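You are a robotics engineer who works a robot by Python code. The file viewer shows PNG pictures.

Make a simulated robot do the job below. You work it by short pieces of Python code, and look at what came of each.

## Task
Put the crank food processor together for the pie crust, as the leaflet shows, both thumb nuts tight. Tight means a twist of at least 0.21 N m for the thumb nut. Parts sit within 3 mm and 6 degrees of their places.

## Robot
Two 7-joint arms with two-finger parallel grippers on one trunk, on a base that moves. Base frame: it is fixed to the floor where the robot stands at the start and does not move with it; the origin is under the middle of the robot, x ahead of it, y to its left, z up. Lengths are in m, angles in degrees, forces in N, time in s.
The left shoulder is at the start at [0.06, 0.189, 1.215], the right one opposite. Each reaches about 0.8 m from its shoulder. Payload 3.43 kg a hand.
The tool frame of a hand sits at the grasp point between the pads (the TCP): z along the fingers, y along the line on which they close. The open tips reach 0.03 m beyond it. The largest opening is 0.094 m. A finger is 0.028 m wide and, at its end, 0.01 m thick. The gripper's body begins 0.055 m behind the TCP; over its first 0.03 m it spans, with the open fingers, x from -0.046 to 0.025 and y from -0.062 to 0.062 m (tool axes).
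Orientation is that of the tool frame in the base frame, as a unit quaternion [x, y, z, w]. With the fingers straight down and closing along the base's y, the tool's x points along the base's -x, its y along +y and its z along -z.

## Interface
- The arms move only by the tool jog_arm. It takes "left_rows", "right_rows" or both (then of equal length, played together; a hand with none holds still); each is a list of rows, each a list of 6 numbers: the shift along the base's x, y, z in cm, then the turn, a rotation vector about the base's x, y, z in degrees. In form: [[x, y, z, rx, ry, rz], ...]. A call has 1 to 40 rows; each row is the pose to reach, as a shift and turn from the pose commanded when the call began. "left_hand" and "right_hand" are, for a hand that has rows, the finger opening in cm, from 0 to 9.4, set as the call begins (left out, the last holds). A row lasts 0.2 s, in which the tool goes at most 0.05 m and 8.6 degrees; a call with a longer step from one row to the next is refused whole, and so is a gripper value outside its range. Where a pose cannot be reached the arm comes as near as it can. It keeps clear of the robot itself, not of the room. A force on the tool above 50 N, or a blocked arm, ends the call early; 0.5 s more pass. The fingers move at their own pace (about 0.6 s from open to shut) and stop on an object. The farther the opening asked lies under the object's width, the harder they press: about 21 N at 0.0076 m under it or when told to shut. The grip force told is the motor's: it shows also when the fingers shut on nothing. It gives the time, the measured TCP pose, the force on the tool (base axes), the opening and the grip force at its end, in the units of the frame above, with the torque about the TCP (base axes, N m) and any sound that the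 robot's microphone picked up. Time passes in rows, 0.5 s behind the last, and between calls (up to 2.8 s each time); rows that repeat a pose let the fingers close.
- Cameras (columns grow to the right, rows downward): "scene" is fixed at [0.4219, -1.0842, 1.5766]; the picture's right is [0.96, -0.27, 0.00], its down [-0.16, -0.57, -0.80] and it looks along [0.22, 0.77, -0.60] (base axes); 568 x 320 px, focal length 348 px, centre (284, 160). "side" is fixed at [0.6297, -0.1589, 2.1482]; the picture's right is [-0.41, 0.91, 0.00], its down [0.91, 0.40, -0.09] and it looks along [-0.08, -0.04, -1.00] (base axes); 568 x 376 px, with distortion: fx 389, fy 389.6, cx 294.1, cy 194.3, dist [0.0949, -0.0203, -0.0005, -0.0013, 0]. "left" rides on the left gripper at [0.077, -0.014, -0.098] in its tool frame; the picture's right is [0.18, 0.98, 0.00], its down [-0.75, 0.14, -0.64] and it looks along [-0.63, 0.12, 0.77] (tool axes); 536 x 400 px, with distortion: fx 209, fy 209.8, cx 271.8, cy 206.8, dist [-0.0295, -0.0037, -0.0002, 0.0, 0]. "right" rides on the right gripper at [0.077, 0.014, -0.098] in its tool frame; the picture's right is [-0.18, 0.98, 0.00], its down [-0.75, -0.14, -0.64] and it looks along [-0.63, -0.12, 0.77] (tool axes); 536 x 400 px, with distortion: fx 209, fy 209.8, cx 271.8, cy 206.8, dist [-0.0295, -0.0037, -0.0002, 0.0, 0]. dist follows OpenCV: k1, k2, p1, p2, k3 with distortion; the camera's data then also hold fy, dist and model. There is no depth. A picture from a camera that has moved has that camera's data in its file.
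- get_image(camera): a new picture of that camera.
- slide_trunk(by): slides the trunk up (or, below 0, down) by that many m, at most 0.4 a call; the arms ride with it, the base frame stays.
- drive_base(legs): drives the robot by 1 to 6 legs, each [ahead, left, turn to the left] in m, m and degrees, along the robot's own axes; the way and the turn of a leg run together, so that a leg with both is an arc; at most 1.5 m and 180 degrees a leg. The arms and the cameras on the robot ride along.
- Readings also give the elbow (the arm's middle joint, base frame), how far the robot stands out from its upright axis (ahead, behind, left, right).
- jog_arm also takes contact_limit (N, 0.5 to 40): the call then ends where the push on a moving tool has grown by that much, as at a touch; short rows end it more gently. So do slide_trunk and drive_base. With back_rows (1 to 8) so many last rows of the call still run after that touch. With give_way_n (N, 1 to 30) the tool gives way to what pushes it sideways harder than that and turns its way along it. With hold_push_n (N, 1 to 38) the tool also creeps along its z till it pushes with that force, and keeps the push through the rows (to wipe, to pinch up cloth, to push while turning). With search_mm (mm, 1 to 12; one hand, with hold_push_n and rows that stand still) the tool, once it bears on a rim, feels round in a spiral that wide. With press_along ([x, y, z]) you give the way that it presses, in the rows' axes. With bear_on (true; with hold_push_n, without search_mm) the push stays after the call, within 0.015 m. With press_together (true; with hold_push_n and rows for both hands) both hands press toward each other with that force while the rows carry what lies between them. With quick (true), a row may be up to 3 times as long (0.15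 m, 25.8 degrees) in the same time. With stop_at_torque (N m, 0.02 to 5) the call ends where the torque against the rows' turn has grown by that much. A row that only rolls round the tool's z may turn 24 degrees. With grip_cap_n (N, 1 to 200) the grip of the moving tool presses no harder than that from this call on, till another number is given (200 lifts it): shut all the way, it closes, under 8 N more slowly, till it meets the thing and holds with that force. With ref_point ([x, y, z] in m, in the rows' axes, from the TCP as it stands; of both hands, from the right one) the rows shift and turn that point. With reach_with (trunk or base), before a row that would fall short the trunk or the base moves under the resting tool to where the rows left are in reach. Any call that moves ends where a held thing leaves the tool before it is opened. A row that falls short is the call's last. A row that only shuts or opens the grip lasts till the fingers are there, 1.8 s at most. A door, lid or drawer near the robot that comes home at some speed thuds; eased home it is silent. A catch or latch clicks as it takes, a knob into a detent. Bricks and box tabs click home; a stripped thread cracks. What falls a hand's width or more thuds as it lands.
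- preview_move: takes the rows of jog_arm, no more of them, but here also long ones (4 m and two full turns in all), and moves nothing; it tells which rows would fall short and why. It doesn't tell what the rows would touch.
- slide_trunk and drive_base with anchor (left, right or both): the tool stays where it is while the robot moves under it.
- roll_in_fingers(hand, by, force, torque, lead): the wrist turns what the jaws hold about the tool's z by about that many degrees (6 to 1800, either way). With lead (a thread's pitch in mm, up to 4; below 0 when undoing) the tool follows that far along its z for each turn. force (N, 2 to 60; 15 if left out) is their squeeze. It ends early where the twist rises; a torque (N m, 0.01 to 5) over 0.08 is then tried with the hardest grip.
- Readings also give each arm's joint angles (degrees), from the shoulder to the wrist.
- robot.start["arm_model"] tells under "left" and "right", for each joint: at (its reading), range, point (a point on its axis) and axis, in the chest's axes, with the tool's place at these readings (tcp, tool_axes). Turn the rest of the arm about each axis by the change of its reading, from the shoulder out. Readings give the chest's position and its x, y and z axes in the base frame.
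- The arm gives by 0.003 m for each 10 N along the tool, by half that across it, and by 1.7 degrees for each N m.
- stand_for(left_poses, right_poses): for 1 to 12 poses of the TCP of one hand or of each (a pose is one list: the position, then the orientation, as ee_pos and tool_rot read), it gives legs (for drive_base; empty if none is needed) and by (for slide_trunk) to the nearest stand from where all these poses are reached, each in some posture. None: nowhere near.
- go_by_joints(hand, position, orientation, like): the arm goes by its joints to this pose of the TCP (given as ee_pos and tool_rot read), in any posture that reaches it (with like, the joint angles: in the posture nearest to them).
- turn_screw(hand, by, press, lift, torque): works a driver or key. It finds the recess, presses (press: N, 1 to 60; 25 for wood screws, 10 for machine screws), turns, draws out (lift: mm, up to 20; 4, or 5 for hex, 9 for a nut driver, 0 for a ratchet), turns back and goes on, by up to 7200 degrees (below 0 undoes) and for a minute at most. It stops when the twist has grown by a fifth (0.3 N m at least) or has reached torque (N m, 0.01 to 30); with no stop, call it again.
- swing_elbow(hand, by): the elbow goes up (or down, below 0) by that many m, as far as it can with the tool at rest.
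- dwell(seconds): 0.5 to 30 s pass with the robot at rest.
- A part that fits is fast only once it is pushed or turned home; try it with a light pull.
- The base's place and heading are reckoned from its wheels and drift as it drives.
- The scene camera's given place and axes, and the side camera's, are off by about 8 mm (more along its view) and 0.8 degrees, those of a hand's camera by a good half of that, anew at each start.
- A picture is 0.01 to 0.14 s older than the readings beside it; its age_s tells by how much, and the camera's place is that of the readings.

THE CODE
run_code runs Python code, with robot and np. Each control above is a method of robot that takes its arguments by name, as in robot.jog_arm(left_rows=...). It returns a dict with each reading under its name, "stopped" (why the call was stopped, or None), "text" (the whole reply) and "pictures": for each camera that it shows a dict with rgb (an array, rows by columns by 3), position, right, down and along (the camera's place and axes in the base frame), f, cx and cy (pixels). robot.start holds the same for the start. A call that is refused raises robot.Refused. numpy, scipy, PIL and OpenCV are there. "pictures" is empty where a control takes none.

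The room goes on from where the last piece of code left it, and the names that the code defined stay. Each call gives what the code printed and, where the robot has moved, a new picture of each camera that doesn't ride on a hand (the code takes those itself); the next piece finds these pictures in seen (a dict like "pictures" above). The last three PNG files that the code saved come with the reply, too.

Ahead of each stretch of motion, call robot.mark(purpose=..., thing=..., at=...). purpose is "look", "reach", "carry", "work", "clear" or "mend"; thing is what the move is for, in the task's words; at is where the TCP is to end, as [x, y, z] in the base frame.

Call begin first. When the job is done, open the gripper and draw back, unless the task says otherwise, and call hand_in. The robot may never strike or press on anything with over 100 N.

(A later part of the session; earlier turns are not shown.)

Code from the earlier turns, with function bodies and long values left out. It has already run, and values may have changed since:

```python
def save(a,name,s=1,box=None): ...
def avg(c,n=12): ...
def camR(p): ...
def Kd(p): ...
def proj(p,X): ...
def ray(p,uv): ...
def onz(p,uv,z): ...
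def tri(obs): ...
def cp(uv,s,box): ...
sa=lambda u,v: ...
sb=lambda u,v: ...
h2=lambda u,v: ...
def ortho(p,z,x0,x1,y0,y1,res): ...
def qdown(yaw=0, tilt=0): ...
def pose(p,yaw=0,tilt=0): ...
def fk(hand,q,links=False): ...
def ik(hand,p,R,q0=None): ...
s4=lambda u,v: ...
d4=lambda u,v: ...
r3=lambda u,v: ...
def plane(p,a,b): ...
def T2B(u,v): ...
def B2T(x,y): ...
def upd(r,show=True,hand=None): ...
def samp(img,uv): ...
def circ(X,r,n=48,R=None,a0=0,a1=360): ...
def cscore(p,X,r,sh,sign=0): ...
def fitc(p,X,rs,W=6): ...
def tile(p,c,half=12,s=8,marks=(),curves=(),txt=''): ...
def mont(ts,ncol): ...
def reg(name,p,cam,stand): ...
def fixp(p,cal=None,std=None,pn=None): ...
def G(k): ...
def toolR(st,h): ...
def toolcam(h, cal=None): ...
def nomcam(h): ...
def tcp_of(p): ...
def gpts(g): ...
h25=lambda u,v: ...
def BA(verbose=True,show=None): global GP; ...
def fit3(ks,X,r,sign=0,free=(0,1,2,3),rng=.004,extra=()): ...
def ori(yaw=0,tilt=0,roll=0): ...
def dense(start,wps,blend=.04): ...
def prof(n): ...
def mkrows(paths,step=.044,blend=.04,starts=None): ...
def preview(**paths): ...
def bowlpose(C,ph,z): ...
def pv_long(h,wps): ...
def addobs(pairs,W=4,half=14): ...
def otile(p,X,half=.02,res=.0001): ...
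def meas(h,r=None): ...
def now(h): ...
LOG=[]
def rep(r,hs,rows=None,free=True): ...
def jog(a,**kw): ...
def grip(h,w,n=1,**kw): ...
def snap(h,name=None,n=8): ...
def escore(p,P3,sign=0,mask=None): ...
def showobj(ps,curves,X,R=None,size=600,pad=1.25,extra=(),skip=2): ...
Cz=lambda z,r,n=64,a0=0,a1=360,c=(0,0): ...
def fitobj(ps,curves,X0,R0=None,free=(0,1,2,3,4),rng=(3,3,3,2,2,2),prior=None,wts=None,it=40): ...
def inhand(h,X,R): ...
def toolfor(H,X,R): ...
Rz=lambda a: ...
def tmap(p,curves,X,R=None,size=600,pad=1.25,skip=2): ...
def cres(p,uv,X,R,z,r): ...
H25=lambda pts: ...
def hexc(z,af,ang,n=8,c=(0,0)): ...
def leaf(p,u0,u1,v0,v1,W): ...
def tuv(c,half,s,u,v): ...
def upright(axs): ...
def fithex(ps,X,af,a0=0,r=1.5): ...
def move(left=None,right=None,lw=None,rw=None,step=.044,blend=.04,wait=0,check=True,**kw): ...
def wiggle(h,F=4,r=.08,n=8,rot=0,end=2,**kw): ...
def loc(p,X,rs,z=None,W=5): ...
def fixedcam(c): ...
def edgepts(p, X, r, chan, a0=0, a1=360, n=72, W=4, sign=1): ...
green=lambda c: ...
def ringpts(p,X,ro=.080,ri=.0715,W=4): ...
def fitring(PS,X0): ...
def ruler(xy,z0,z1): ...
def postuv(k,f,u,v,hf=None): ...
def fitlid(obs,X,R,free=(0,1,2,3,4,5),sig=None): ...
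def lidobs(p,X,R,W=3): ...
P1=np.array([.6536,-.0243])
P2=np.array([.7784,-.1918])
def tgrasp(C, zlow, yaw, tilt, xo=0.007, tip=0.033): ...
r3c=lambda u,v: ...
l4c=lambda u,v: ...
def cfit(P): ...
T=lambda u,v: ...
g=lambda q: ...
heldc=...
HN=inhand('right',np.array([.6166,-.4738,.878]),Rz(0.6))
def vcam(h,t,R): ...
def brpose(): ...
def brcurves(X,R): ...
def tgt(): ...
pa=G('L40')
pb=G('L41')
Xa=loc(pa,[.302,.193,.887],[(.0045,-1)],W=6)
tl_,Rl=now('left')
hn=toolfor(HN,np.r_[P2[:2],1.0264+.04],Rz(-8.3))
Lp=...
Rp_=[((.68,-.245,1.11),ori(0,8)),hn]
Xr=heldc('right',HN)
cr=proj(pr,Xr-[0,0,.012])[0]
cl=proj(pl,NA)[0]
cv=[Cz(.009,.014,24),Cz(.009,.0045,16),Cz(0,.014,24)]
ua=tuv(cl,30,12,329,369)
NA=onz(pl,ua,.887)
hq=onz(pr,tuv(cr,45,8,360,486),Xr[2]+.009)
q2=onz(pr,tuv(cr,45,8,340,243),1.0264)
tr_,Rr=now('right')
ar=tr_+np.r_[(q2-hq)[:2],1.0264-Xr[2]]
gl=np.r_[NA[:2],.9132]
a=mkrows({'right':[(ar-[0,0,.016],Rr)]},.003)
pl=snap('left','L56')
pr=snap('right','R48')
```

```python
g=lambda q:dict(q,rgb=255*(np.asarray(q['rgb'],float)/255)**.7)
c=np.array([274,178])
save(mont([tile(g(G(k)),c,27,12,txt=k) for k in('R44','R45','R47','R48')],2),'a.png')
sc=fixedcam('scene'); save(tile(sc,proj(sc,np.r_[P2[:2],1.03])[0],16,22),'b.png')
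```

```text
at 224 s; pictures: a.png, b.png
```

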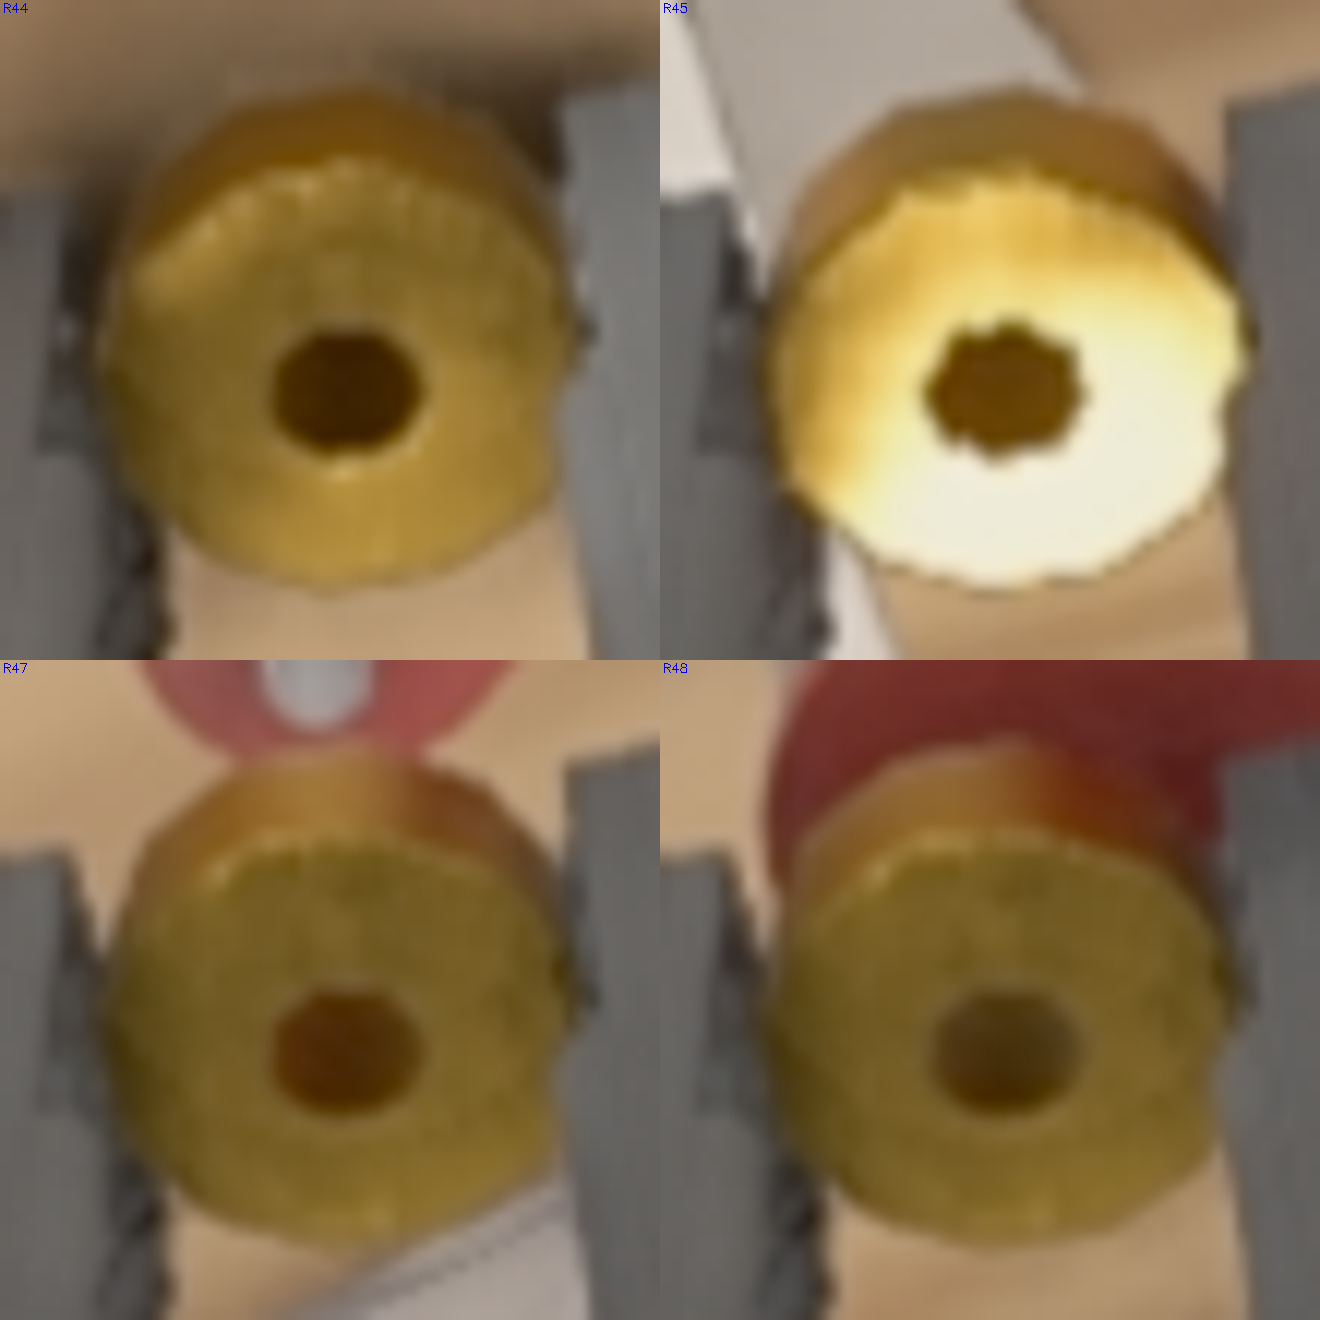

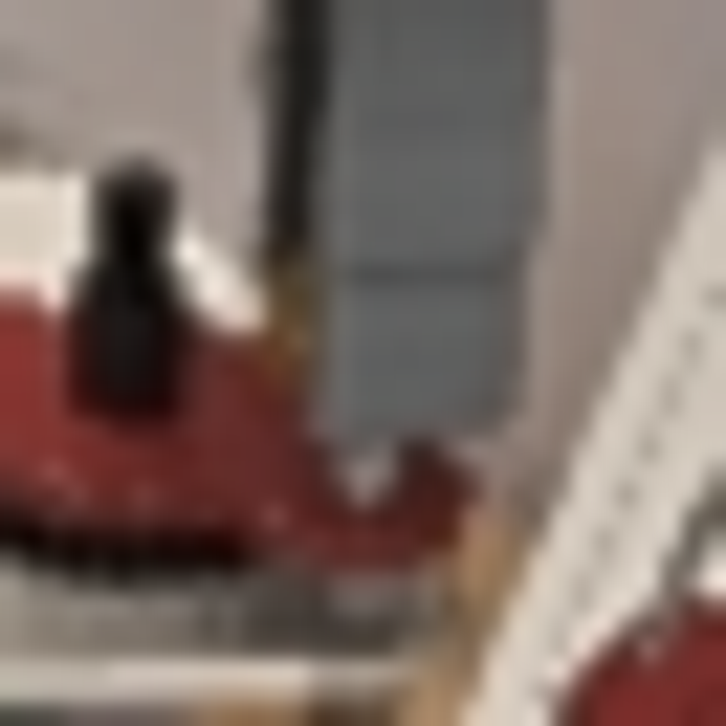

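```python
pl=G('L56'); cL=proj(pl,NA)[0]; uL=tuv(cL,35,10,368,358); na=onz(pl,uL,.887); print(na,now('left')[0])
HA=inhand('left',np.r_[na[:2],.878],Rz(19.4))
tl_,Rl=now('left')
ha=(np.r_[P1[:2]+[0,.0005],1.0264+.04+.0348],ori(30,0))
Lp=[(tl_+[.002,0,.035],Rl),((.38,.18,1.01),ori(20,0)),((.56,.05,1.10),ori(25,0)),ha]
robot.mark(purpose='carry',thing='thumb nut',at=[float(P1[0]),float(P1[1]),1.061])
move(left=Lp)
pl=snap('left','L57'); Xl=heldc('left',HA); print(Xl); cl=proj(pl,Xl-[0,0,.012])[0]
save(tile(pl,cl,45,10,curves=[proj(pl,q+Xl) for q in cv]+[proj(pl,circ(np.r_[P1[:2],1.0264],.003,12))]),'b.png'); save(pl,'a.png',2)
```

```text
[0.3022 0.1926 0.887 ] [0.3018 0.1923 0.9128]
left tcp [ 0.6537 -0.0244  1.1016] inn [ 0.4 -1.6  0.9] rd-cam [-1.3 -0.6  1.2] yaw 30.0 z [-0.002  0.001 -1.   ] F [0.2, -0.7, -0.8] T [0.04, 0.02, -0.01] w 0.0266 g 21.3 q [-13.6, 57.9, -2.3, 101.5, -0.4, 23.0, 33.6]
[ 0.654  -0.024   1.0668]
at 228 s; pictures: scene, side, b.png, a.png
```

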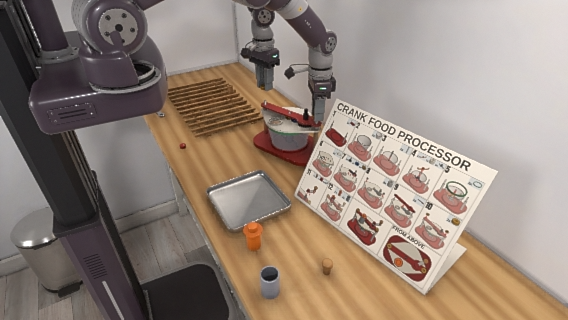

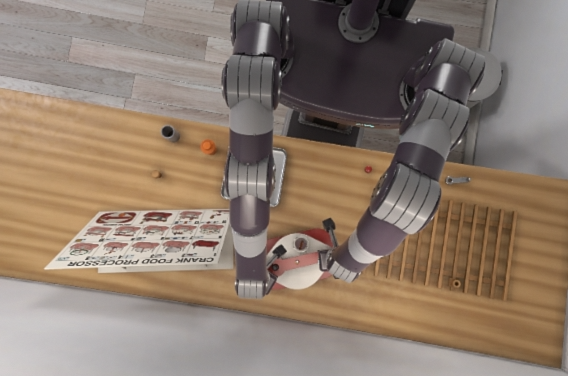

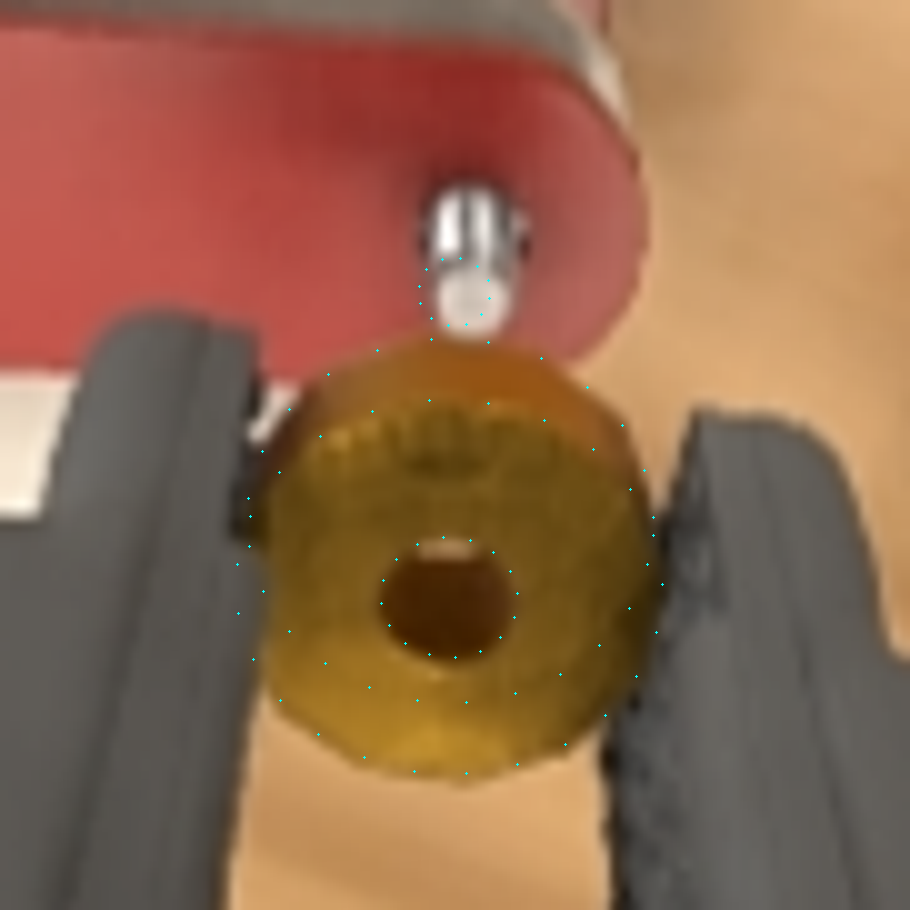

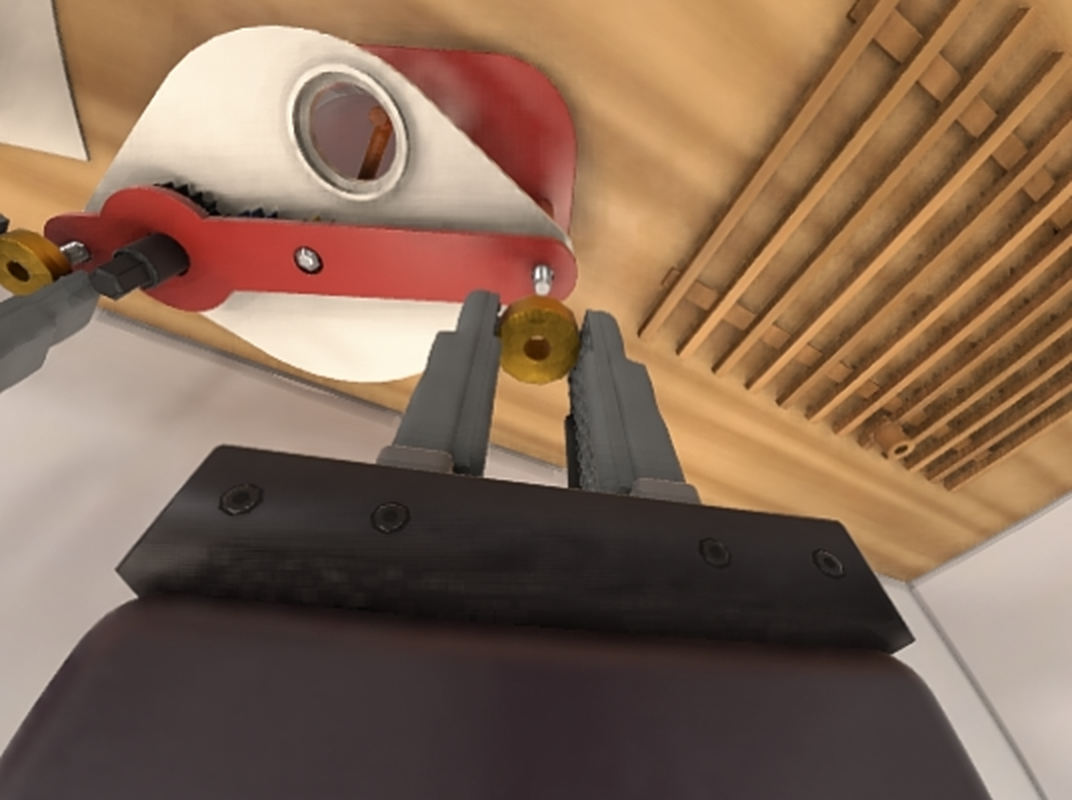

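```python
hq=onz(pl,tuv(cl,45,10,449,600),Xl[2]+.009); q1=onz(pl,tuv(cl,45,10,470,302),1.0264); print(hq,q1,q1-hq)
tl_,Rl=now('left'); al=tl_+np.r_[(q1-hq)[:2],1.0264-Xl[2]]; print(al)
move(left=[(al+[0,0,.018],Rl),(al+[0,0,.003],Rl)],step=.016,blend=.008)
r=move(left=[(al-[0,0,.010],Rl)],step=.003,contact_limit=4)
print(heldc('left',HA))
pl=snap('left','L58'); pr=snap('right','R49')
save(mont([tile(pl,cl,45,8),tile(pl,np.array([30,132]),30,12)],2),'b.png'); save(pr,'a.png',2)
```

```text
[ 0.6541 -0.0239  1.0758] [ 0.6534 -0.0227  1.0264] [-0.0007  0.0012 -0.0494]
[ 0.6531 -0.0233  1.0612]
left tcp [ 0.6532 -0.0234  1.0639] inn [ 0.4 -0.3 -0.7] rd-cam [-1.3 -0.8  1.8] yaw 30.0 z [-0.003  0.001 -1.   ] F [0.5, 0.9, -0.1] T [0.0, -0.01, -0.01] w 0.0266 g 21.1 q [-13.3, 63.1, -0.8, 98.0, -0.5, 19.7, 33.5]
left tcp [ 0.6544 -0.0222  1.0528] inn None rd-cam [-0.7 -0.1  1. ] yaw 29.9 z [ 0.001  0.002 -1.   ] F [2.5, -0.1, -1.6] T [0.04, -0.09, -0.04] w 0.0266 g 21.2 q [-13.3, 64.6, -0.2, 97.1, -0.6, 18.4, 33.5]
STOPPED: stopped in row 7 (left hand): the force on the tool changed by as much as was asked; the commanded pose now lies on the row's line, as far along as the tool got
[ 0.6547 -0.0217  1.018 ]
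at 231 s; pictures: scene, side, b.png, a.png
```

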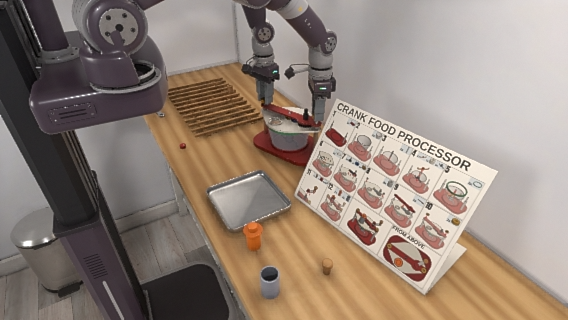

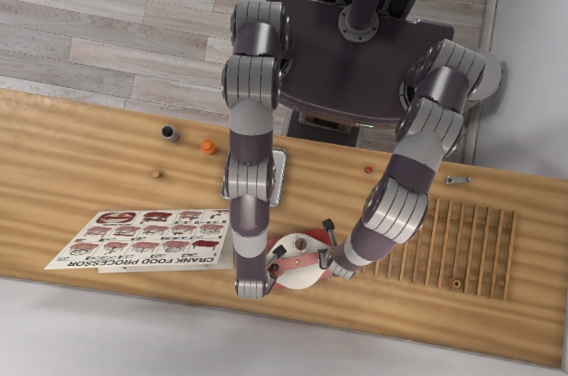

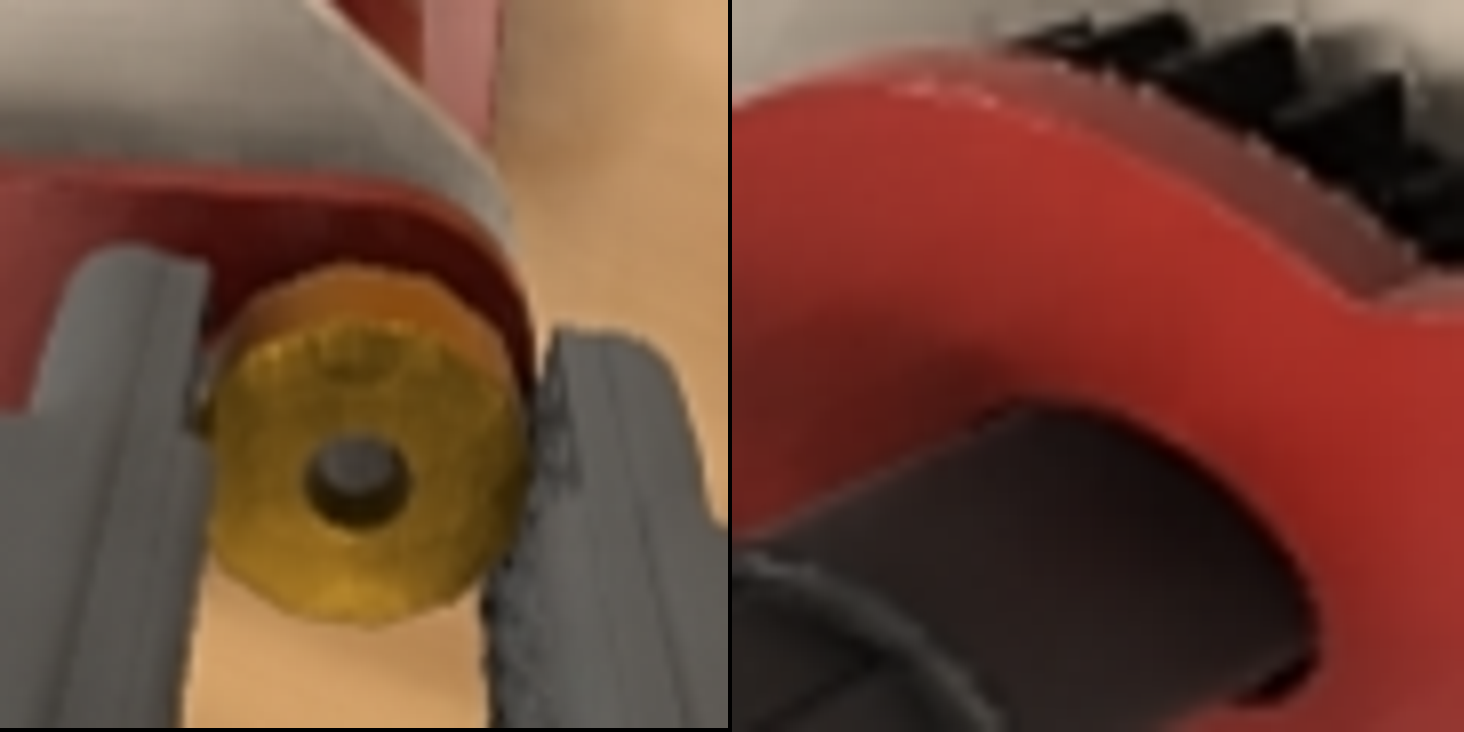

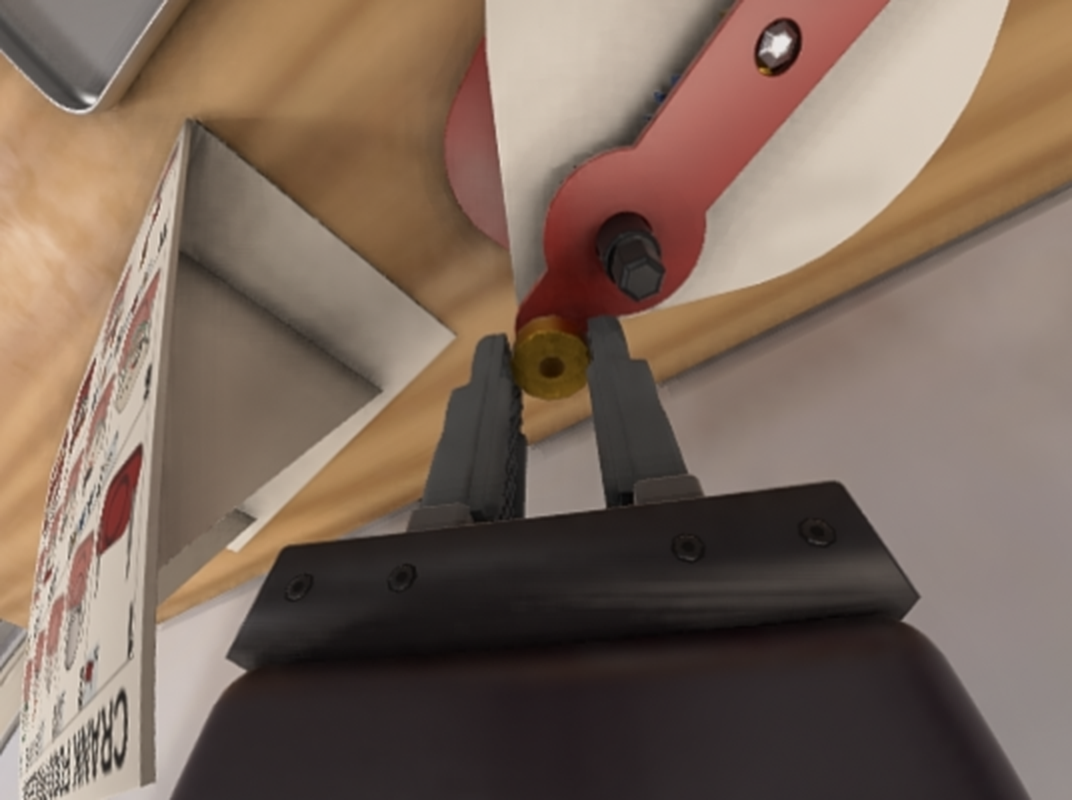

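```python
tr_,Rr=now('right')
robot.mark(purpose='carry',thing='thumb nut',at=[float(tr_[0]),float(tr_[1]),1.053])
r=move(right=[(tr_+[0,0,-.012],Rr)],step=.003,contact_limit=6)
print(heldc('right',HN))
pr=snap('right','R50'); save(tile(pr,cr,45,8),'b.png')
```

```text
right tcp [ 0.7791 -0.1939  1.0623] inn None rd-cam [1.5 1.2 2.2] yaw -8.1 z [ 0.002 -0.    -1.   ] F [0.9, 0.0, 0.6] T [0.03, -0.03, -0.01] w 0.0263 g 20.6 q [-10.3, 59.5, 35.3, 39.1, -0.1, 45.8, 28.8]
STOPPED: stopped in row 4 (right hand): the force on the tool changed by as much as was asked; the commanded pose now lies on the row's line, as far along as the tool got
[ 0.7794 -0.1936  1.0271]
at 233 s; pictures: scene, side, b.png
```

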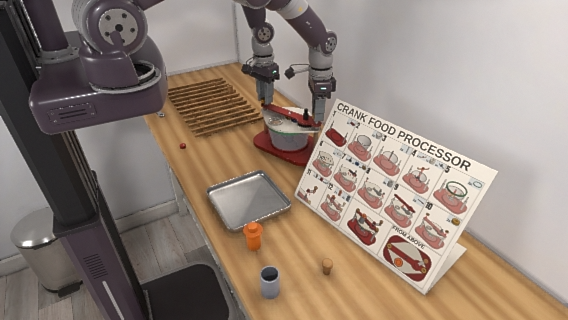

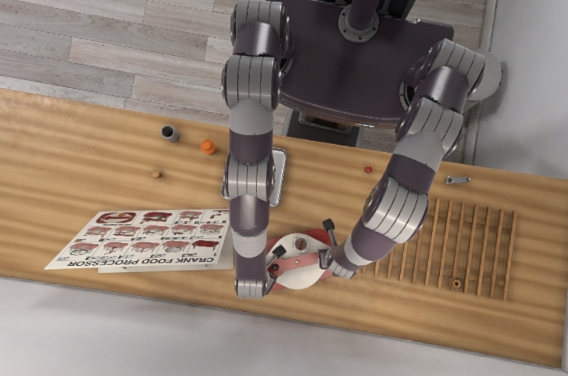

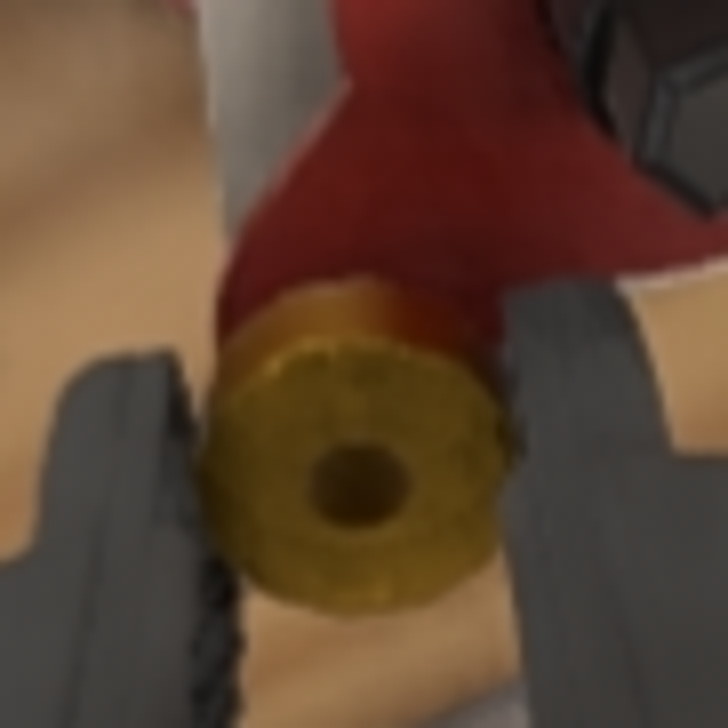

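```python
rows=[[.04,0,0,0,0,0],[.09,0,0,0,0,0],[.11,.04,0,0,0,0],[.12,0,0,0,0,0],[.11,-.04,0,0,0,0],[.08,0,0,0,0,0],[.08,0,0,0,0,0]]
r=jog({'right_rows':rows},hold_push_n=3,press_along=[0,0,-1]); print(r['text'][-400:])
print(heldc('right',HN))
pr=snap('right','R51'); save(tile(pr,cr,45,8),'b.png')
```

```text
right tcp [ 0.7795 -0.1935  1.0623] inn None rd-cam [1.7 0.6 0.7] yaw -8.1 z [ 0.003  0.001 -1.   ] F [-0.4, 0.4, 2.1] T [0.0, -0.03, -0.01] w 0.0263 g 20.6 q [-10.3, 60.0, 34.9, 38.8, 0.0, 46.1, 28.7]
.0, 46.1, 28.7]
right_elbow: [0.5704, -0.2712, 1.4314]
right joints allow a turn about the tool's z of: [140.0, -200.0]
trunk travel left (down, up): [-0.971, 0.019]
robot x, y, heading: [0.2037, -0.1979, 10.2]
stands out: [0.616, 0.263, 0.268, 0.267]
chest position: [0.2076, -0.1979, 1.3985]
chest axes: [[0.9838, 0.1794, -0.0024], [-0.1794, 0.9838, -0.0001], [0.0023, 0.0006, 1.0]]
stops so far: 1
[ 0.7798 -0.1932  1.0271]
at 234 s; pictures: scene, side, b.png
```

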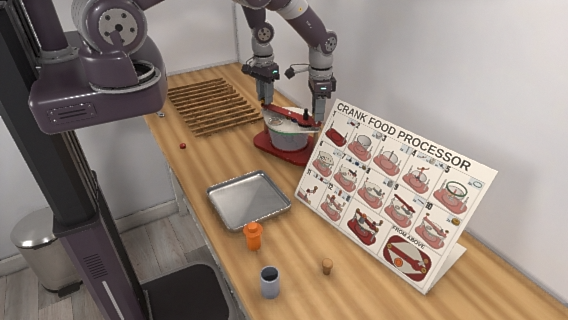

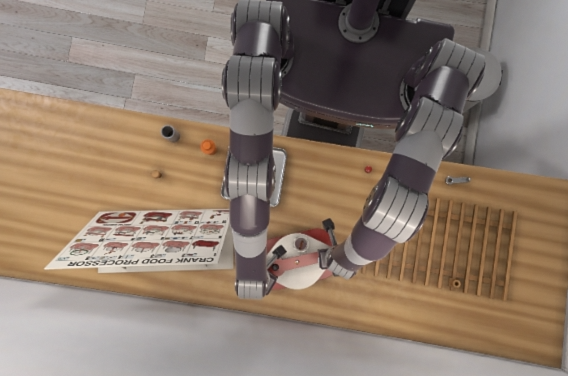

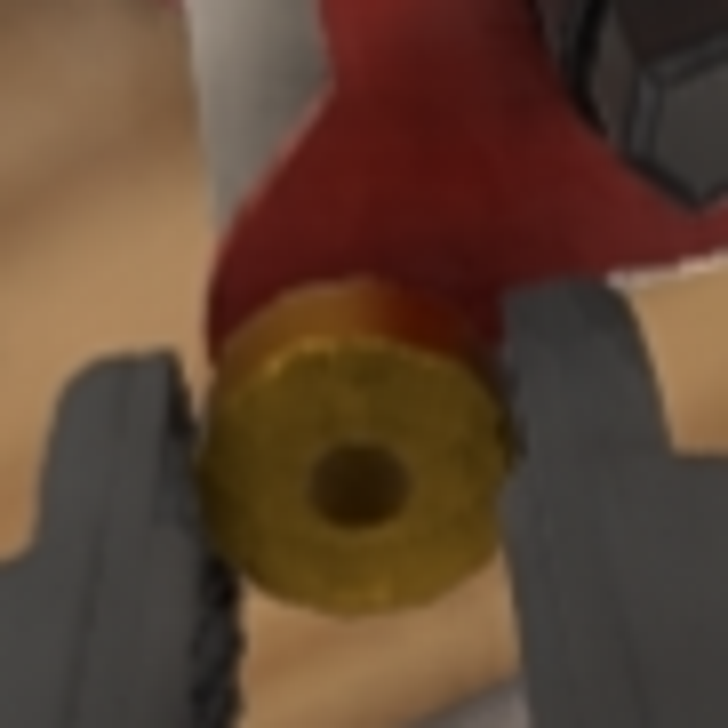

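```python
pa=G('R47'); pb=snap('right','R51',n=16)
ts=[]
for p in (pa,pb):
    ts.append(otile(g(p),np.array([.7545,-.1600,1.0445]),.012,.00004))
for p in (pa,pb):
    ts.append(otile(g(p),np.array([.7784,-.1930,1.0264]),.018,.00006))
save(mont(ts,2),'a.png')
ts=[otile(g(p),np.array([.765,-.175,1.009]),.035,.0001) for p in (pa,pb)]
save(mont(ts,2),'b.png')
pl=snap('left','L59'); print(proj(pl,np.r_[P2[:2],1.0264])); save(tile(g(G('L57')),np.array([28,128]),28,16),'c.png')
```

```text
[[-37.4251 155.8647]]
at 234 s; pictures: a.png, b.png, c.png
```

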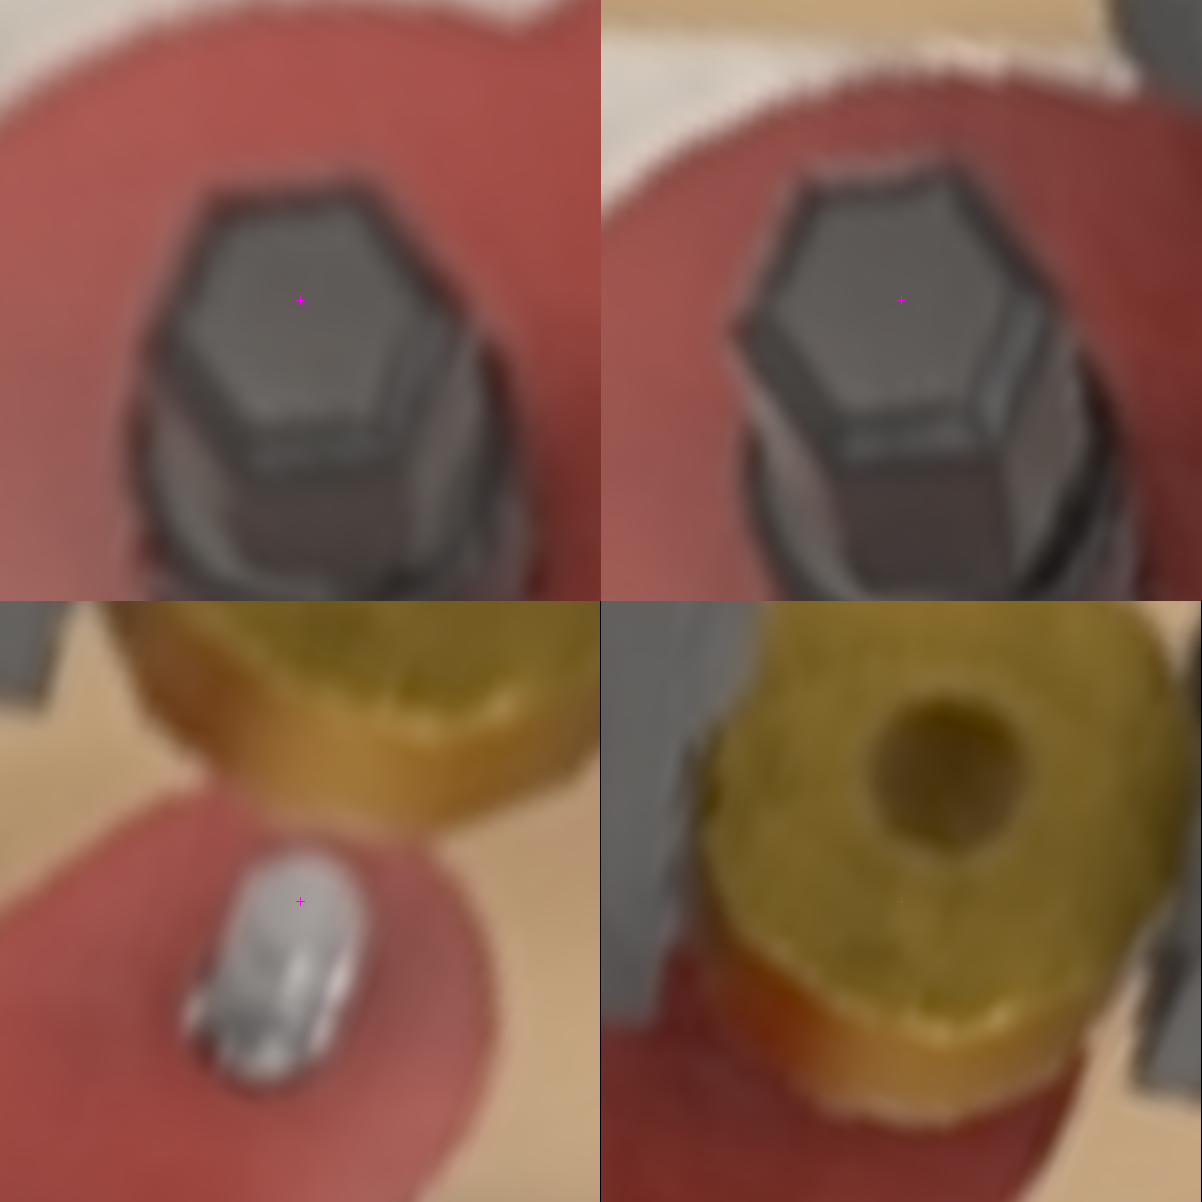

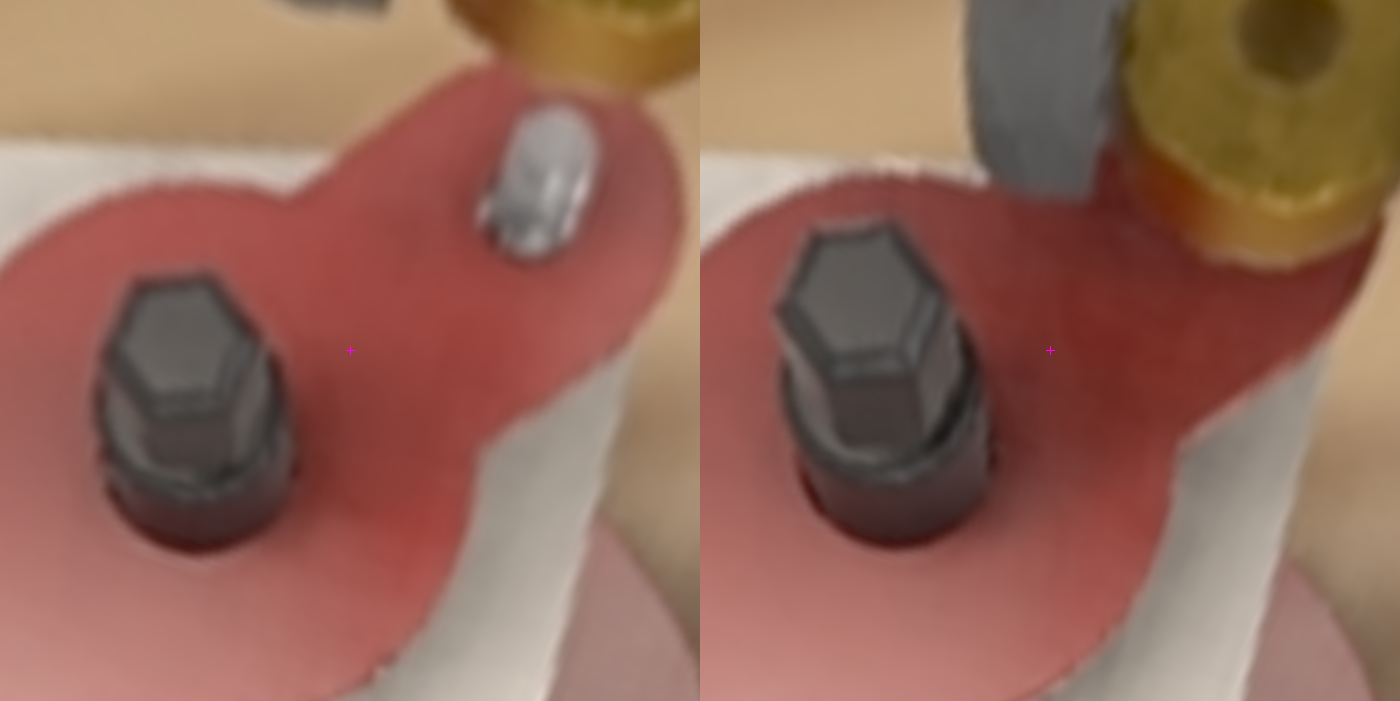

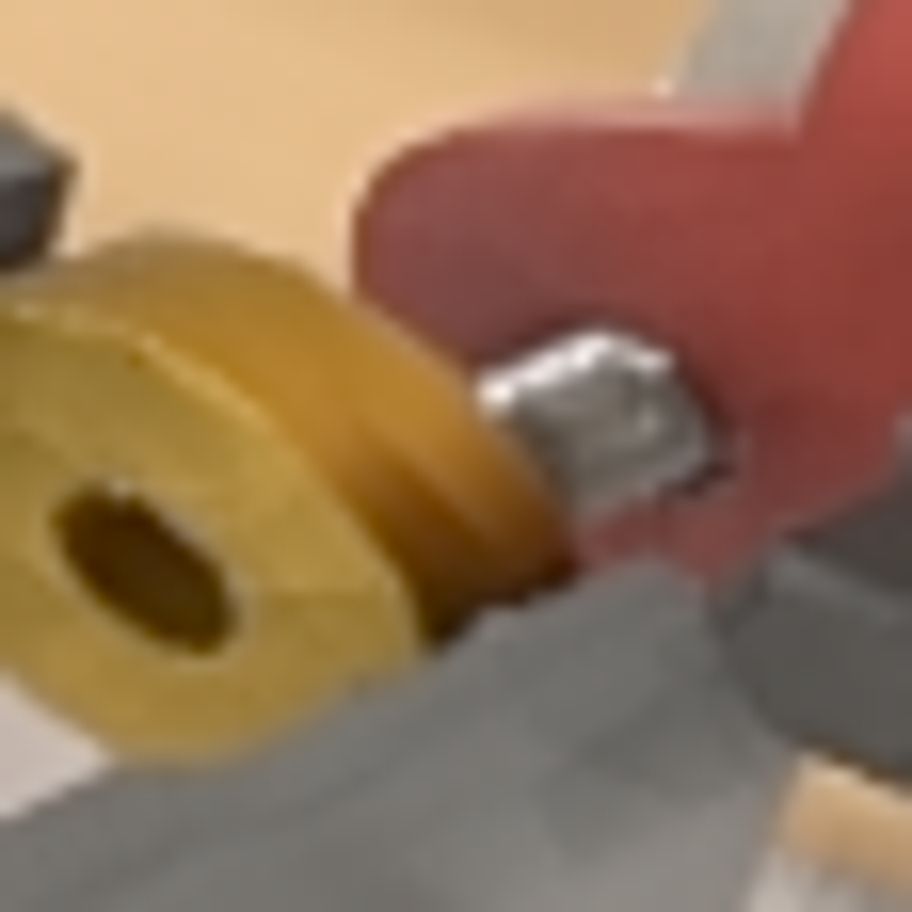

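```python
pl=G('L57'); T=lambda u,v:tuv(np.array([28,128]),28,16,u,v)
# bearing (seen from above) of post edges and nut hole from left camera
def bear(p,uv): v=ray(p,uv)[0]; return np.degrees(np.arctan2(v[1],v[0]))
for nm,q in dict(up1=(485,382),up2=(540,355),up3=(597,333),lo1=(575,515),lo2=(630,495),lo3=(690,472),hole=(143,570),holeTop=(100,487),holeBot=(195,655)).items(): print(nm,round(bear(pl,T(*q)),2))
print(pl['position'],np.degrees(np.arctan2(*(P2[:2]-pl['position'][:2])[::-1])),np.linalg.norm(P2[:2]-pl['position'][:2]))
print(tri([(pl,T(143,570)),(G('R48'),tuv(np.array([274,178]),27,12,345,393))]))
X=np.r_[P2[:2],0]
for z in(1.009,1.018,1.0264,1.0364): print(z,(proj(pl,np.r_[P2[:2],z])[0]-[0,100]+.5)*16-.5)
for k in('L53','L54','L47','L49','L57','L58'): pass
print([ (h,np.round(t,4),np.round(tm,4)) for h,t,tm,_,_ in LOG[-8:]])
```

```text
up1 -35.3
up2 -35.35
up3 -35.33
lo1 -33.38
lo2 -33.32
lo3 -33.27
hole -34.88
holeTop -35.92
holeBot -33.77
[ 0.5995 -0.0683  1.1958] -34.6134502353627 0.21739144566117888
(array([ 0.7766, -0.1923,  1.0395]), [array([-0.2, -0.6]), array([0.5, 0.4])])
1.009 [633.5652 380.1615]
1.018 [500.7317 437.1086]
1.0264 [369.2766 494.4956]
1.0364 [202.8862 568.793 ]
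[('right', array([ 0.7782, -0.1925,  1.0647]), array([ 0.7786, -0.1922,  1.0649])), ('left', array([0.3018, 0.1923, 0.9128]), array([0.3018, 0.1923, 0.9128])), ('right', array([ 0.7784, -0.1927,  1.0617]), array([ 0.7784, -0.1927,  1.0617])), ('left', array([ 0.6537, -0.0244,  1.1016]), array([ 0.654 , -0.0254,  1.1021])), ('left', array([ 0.6532, -0.0234,  1.0639]), array([ 0.6535, -0.0236,  1.0635])), ('left', array([ 0.6544, -0.0222,  1.0528]), array([ 0.6544, -0.0222,  1.0528])), ('right', array([ 0.7791, -0.1939,  1.0623]), array([ 0.7791, -0.1939,  1.0623])), ('right', array([ 0.7795, -0.1935,  1.0623]), array([ 0.7795, -0.1935,  1.0623]))]
at 234 s; pictures: none, as the robot has not moved
```

```python
rows=[[.04,.04,0,0,0,0],[.08,.08,0,0,0,0],[.11,.11,0,0,0,0],[.09,.09,0,0,0,0],[.09,.09,0,0,0,0],[.09,.09,0,0,0,0]]
r=jog({'right_rows':rows},hold_push_n=3,press_along=[0,0,-1])
print(heldc('right',HN))
pr=snap('right','R52'); save(tile(pr,cr,45,8),'b.png')
```

```text
right tcp [ 0.7805 -0.1923  1.0582] inn None rd-cam [ 0.8  2.1 -0.2] yaw -8.1 z [ 0.002 -0.002 -1.   ] F [1.97, -0.13, 0.25] T [-0.03, -0.04, 0.0] w 0.0263 g 21.0 q [-10.5, 60.7, 34.7, 38.4, -0.2, 46.0, 29.1]
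[ 0.7808 -0.1921  1.0231]
at 236 s; pictures: scene, side, b.png
```

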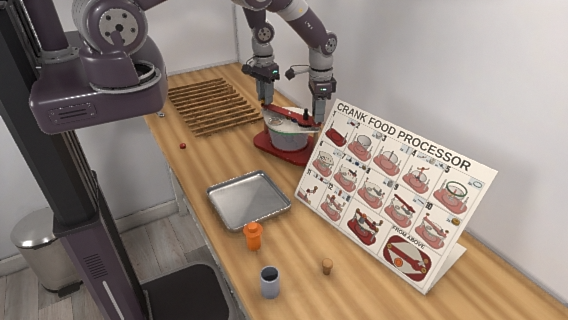

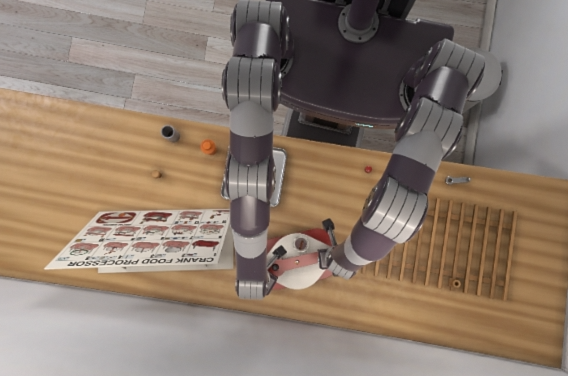

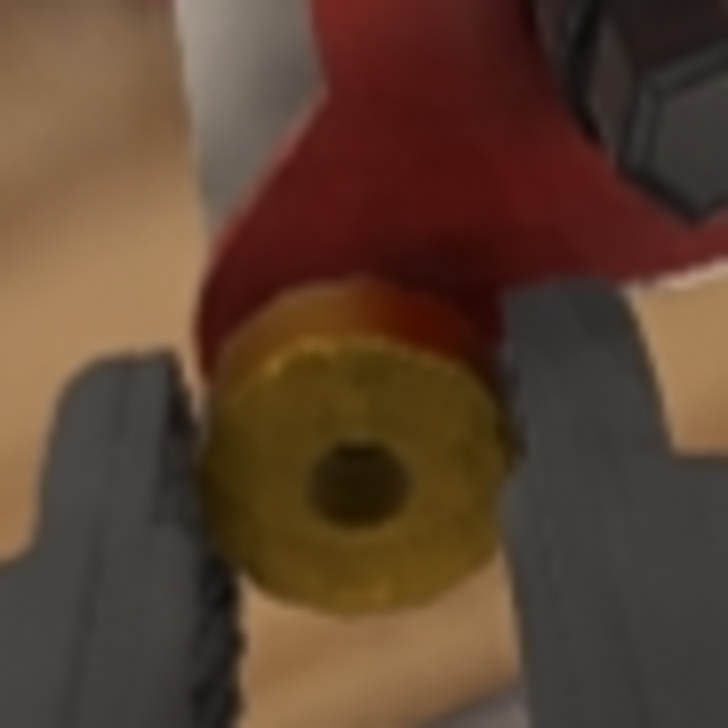

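```python
rowsR=[[.03,0,0,0,0,0]]+[[.05,0,0,0,0,0]]*7; rowsL=[[.03,0,0,0,0,0]]+[[.045,0,0,0,0,0]]*7
r=jog({'right_rows':rowsR,'left_rows':rowsL},hold_push_n=3,press_along=[0,0,-1])
print(heldc('left',HA),heldc('right',HN)); print(r['text'])
pr=snap('right','R53'); pl=snap('left','L60'); save(mont([tile(pl,cl,45,8),tile(pr,cr,45,8)],2),'b.png')
```

```text
left tcp [ 0.6546 -0.0234  1.05  ] inn None rd-cam [-1.3 -0.2 -0.4] yaw 30.0 z [ 0.003  0.002 -1.   ] F [-0.52, -0.84, 2.98] T [0.03, 0.04, -0.03] w 0.0267 g 20.9 q [-13.2, 65.0, -0.2, 96.6, -0.5, 18.3, 33.4]
right tcp [ 0.782  -0.1935  1.0508] inn None rd-cam [-0.8  2.6  1.1] yaw -8.1 z [ 0.002  0.    -1.   ] F [0.78, -0.06, -0.24] T [-0.02, 0.06, 0.03] w 0.0264 g 20.7 q [-10.4, 62.6, 33.9, 37.3, -0.2, 45.9, 28.9]
[ 0.6549 -0.0228  1.0152] [ 0.7823 -0.1932  1.0157]
clock: 237.6
left_ee_pos: [0.6539, -0.0235, 1.0498]
left_tool_rot: [-0.259, 0.966, 0.001, 0.002]
left_ft_force: [-0.8, 0.4, 3.3]
left_mean force: [-0.52, -0.84, 2.98]
left_wrist_torque: [0.03, 0.04, -0.03]
left_width: 0.0267
left_gripper_force: 20.9
left_joint angles: [-13.2, 65.0, -0.2, 96.6, -0.5, 18.3, 33.4]
left_elbow: [0.5318, -0.0158, 1.5017]
right_ee_pos: [0.7816, -0.1922, 1.0514]
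right_tool_rot: [0.071, 0.997, 0.0, 0.002]
right_ft_force: [2.0, -1.8, 1.4]
right_mean force: [0.78, -0.06, -0.24]
right_wrist_torque: [-0.02, 0.06, 0.03]
right_width: 0.0264
right_gripper_force: 20.7
right_joint angles: [-10.4, 62.6, 33.9, 37.3, -0.2, 45.9, 28.9]
right_elbow: [0.5712, -0.2709, 1.4173]
left joints allow a turn about the tool's z of: [200.0, -140.0]
right joints allow a turn about the tool's z of: [140.0, -200.0]
trunk travel left (down, up): [-0.971, 0.019]
robot x, y, heading: [0.2037, -0.1979, 10.2]
stands out: [0.617, 0.263, 0.267, 0.267]
chest position: [0.2075, -0.1985, 1.3986]
chest axes: [[0.9838, 0.1793, -0.0023], [-0.1793, 0.9838, 0.0003], [0.0023, 0.0001, 1.0]]
stops so far: 1
at 238 s; pictures: scene, side, b.png
```

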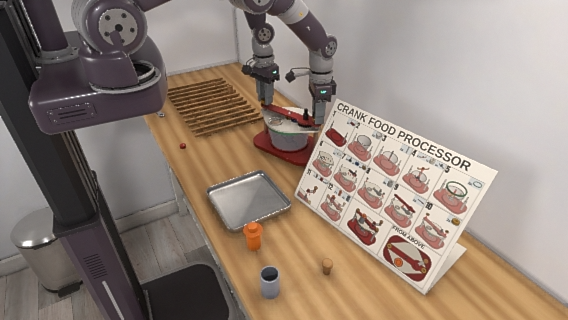

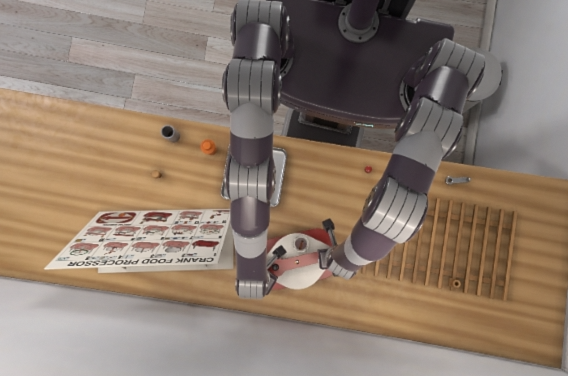

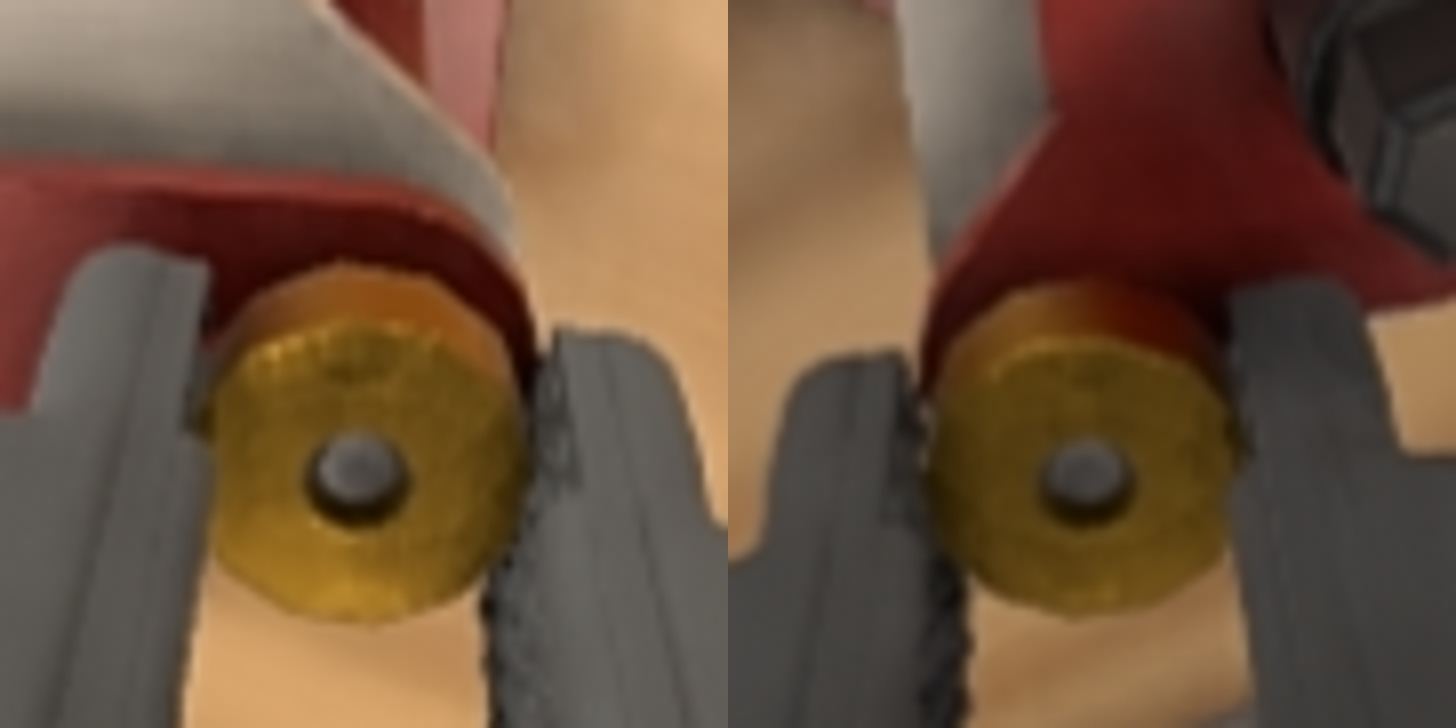

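```python
pl=G('L60'); pr=G('R53')
tl_,Rl=now('left'); tr_,Rr=now('right')
axL=onz(pl,tuv(cl,45,8,359,480),heldc('left',HA)[2]+.013); axR=onz(pr,tuv(cr,45,8,360,486),heldc('right',HN)[2]+.013)
eL=Rl.inv().apply(axL-tl_); eR=Rr.inv().apply(axR-tr_); print(axL,axR,eL,eR)
print(onz(pl,tuv(cl,45,8,355,470),1.0264),onz(pr,tuv(cr,45,8,357,474),1.0264))
def arc(t,ax,ang,n):
    rows=[]
    for f in np.arange(1,n+1)/n:
        d=np.r_[(t-ax)[:2],0]; s_=Rz(ang*f).apply(d)-d; rows.append([float(s_[0]*100),float(s_[1]*100),0,0,0,float(ang*f)])
    return rows
a={'left_rows':arc(tl_,axL,-90,11),'right_rows':arc(tr_,axR,-90,11)}
r=robot.preview_move(**a); print(r['text'])
if 'every row' in r['text']:
    robot.mark(purpose='work',thing='thumb nuts',at=[float(axR[0]),float(axR[1]),1.050])
    r=jog(a,hold_push_n=3,press_along=[0,0,-1])
    pr=snap('right','R54'); pl=snap('left','L61'); save(mont([tile(pl,cl,45,8),tile(pr,cr,45,8)],2),'b.png')
```

```text
[ 0.6532 -0.0242  1.0282] [ 0.7798 -0.1931  1.0287] [ 0.0017 -0.0001  0.0218] [0.0023 0.0001 0.0221]
[ 0.6535 -0.0244  1.0264] [ 0.78   -0.1934  1.0264]
every row is in reach
left tcp [ 0.654  -0.0248  1.0504] inn None rd-cam [0.4 0.3 1.1] yaw -59.9 z [ 0.001 -0.003 -1.   ] F [-1.0, 1.1, 2.4] T [-0.03, -0.02, 0.02] w 0.0267 g 21.1 q [-13.3, 63.8, 2.4, 95.1, 0.6, 18.5, -57.5]
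right tcp [ 0.7771 -0.1955  1.0506] inn None rd-cam [-0.1  0.7  0.9] yaw -98.2 z [-0.002 -0.003 -1.   ] F [-2.0, -3.4, 1.3] T [-0.05, -0.09, 0.05] w 0.0265 g 21.0 q [-10.3, 62.2, 33.4, 39.3, -0.2, 45.1, 119.0]
at 240 s; pictures: scene, side, b.png
```

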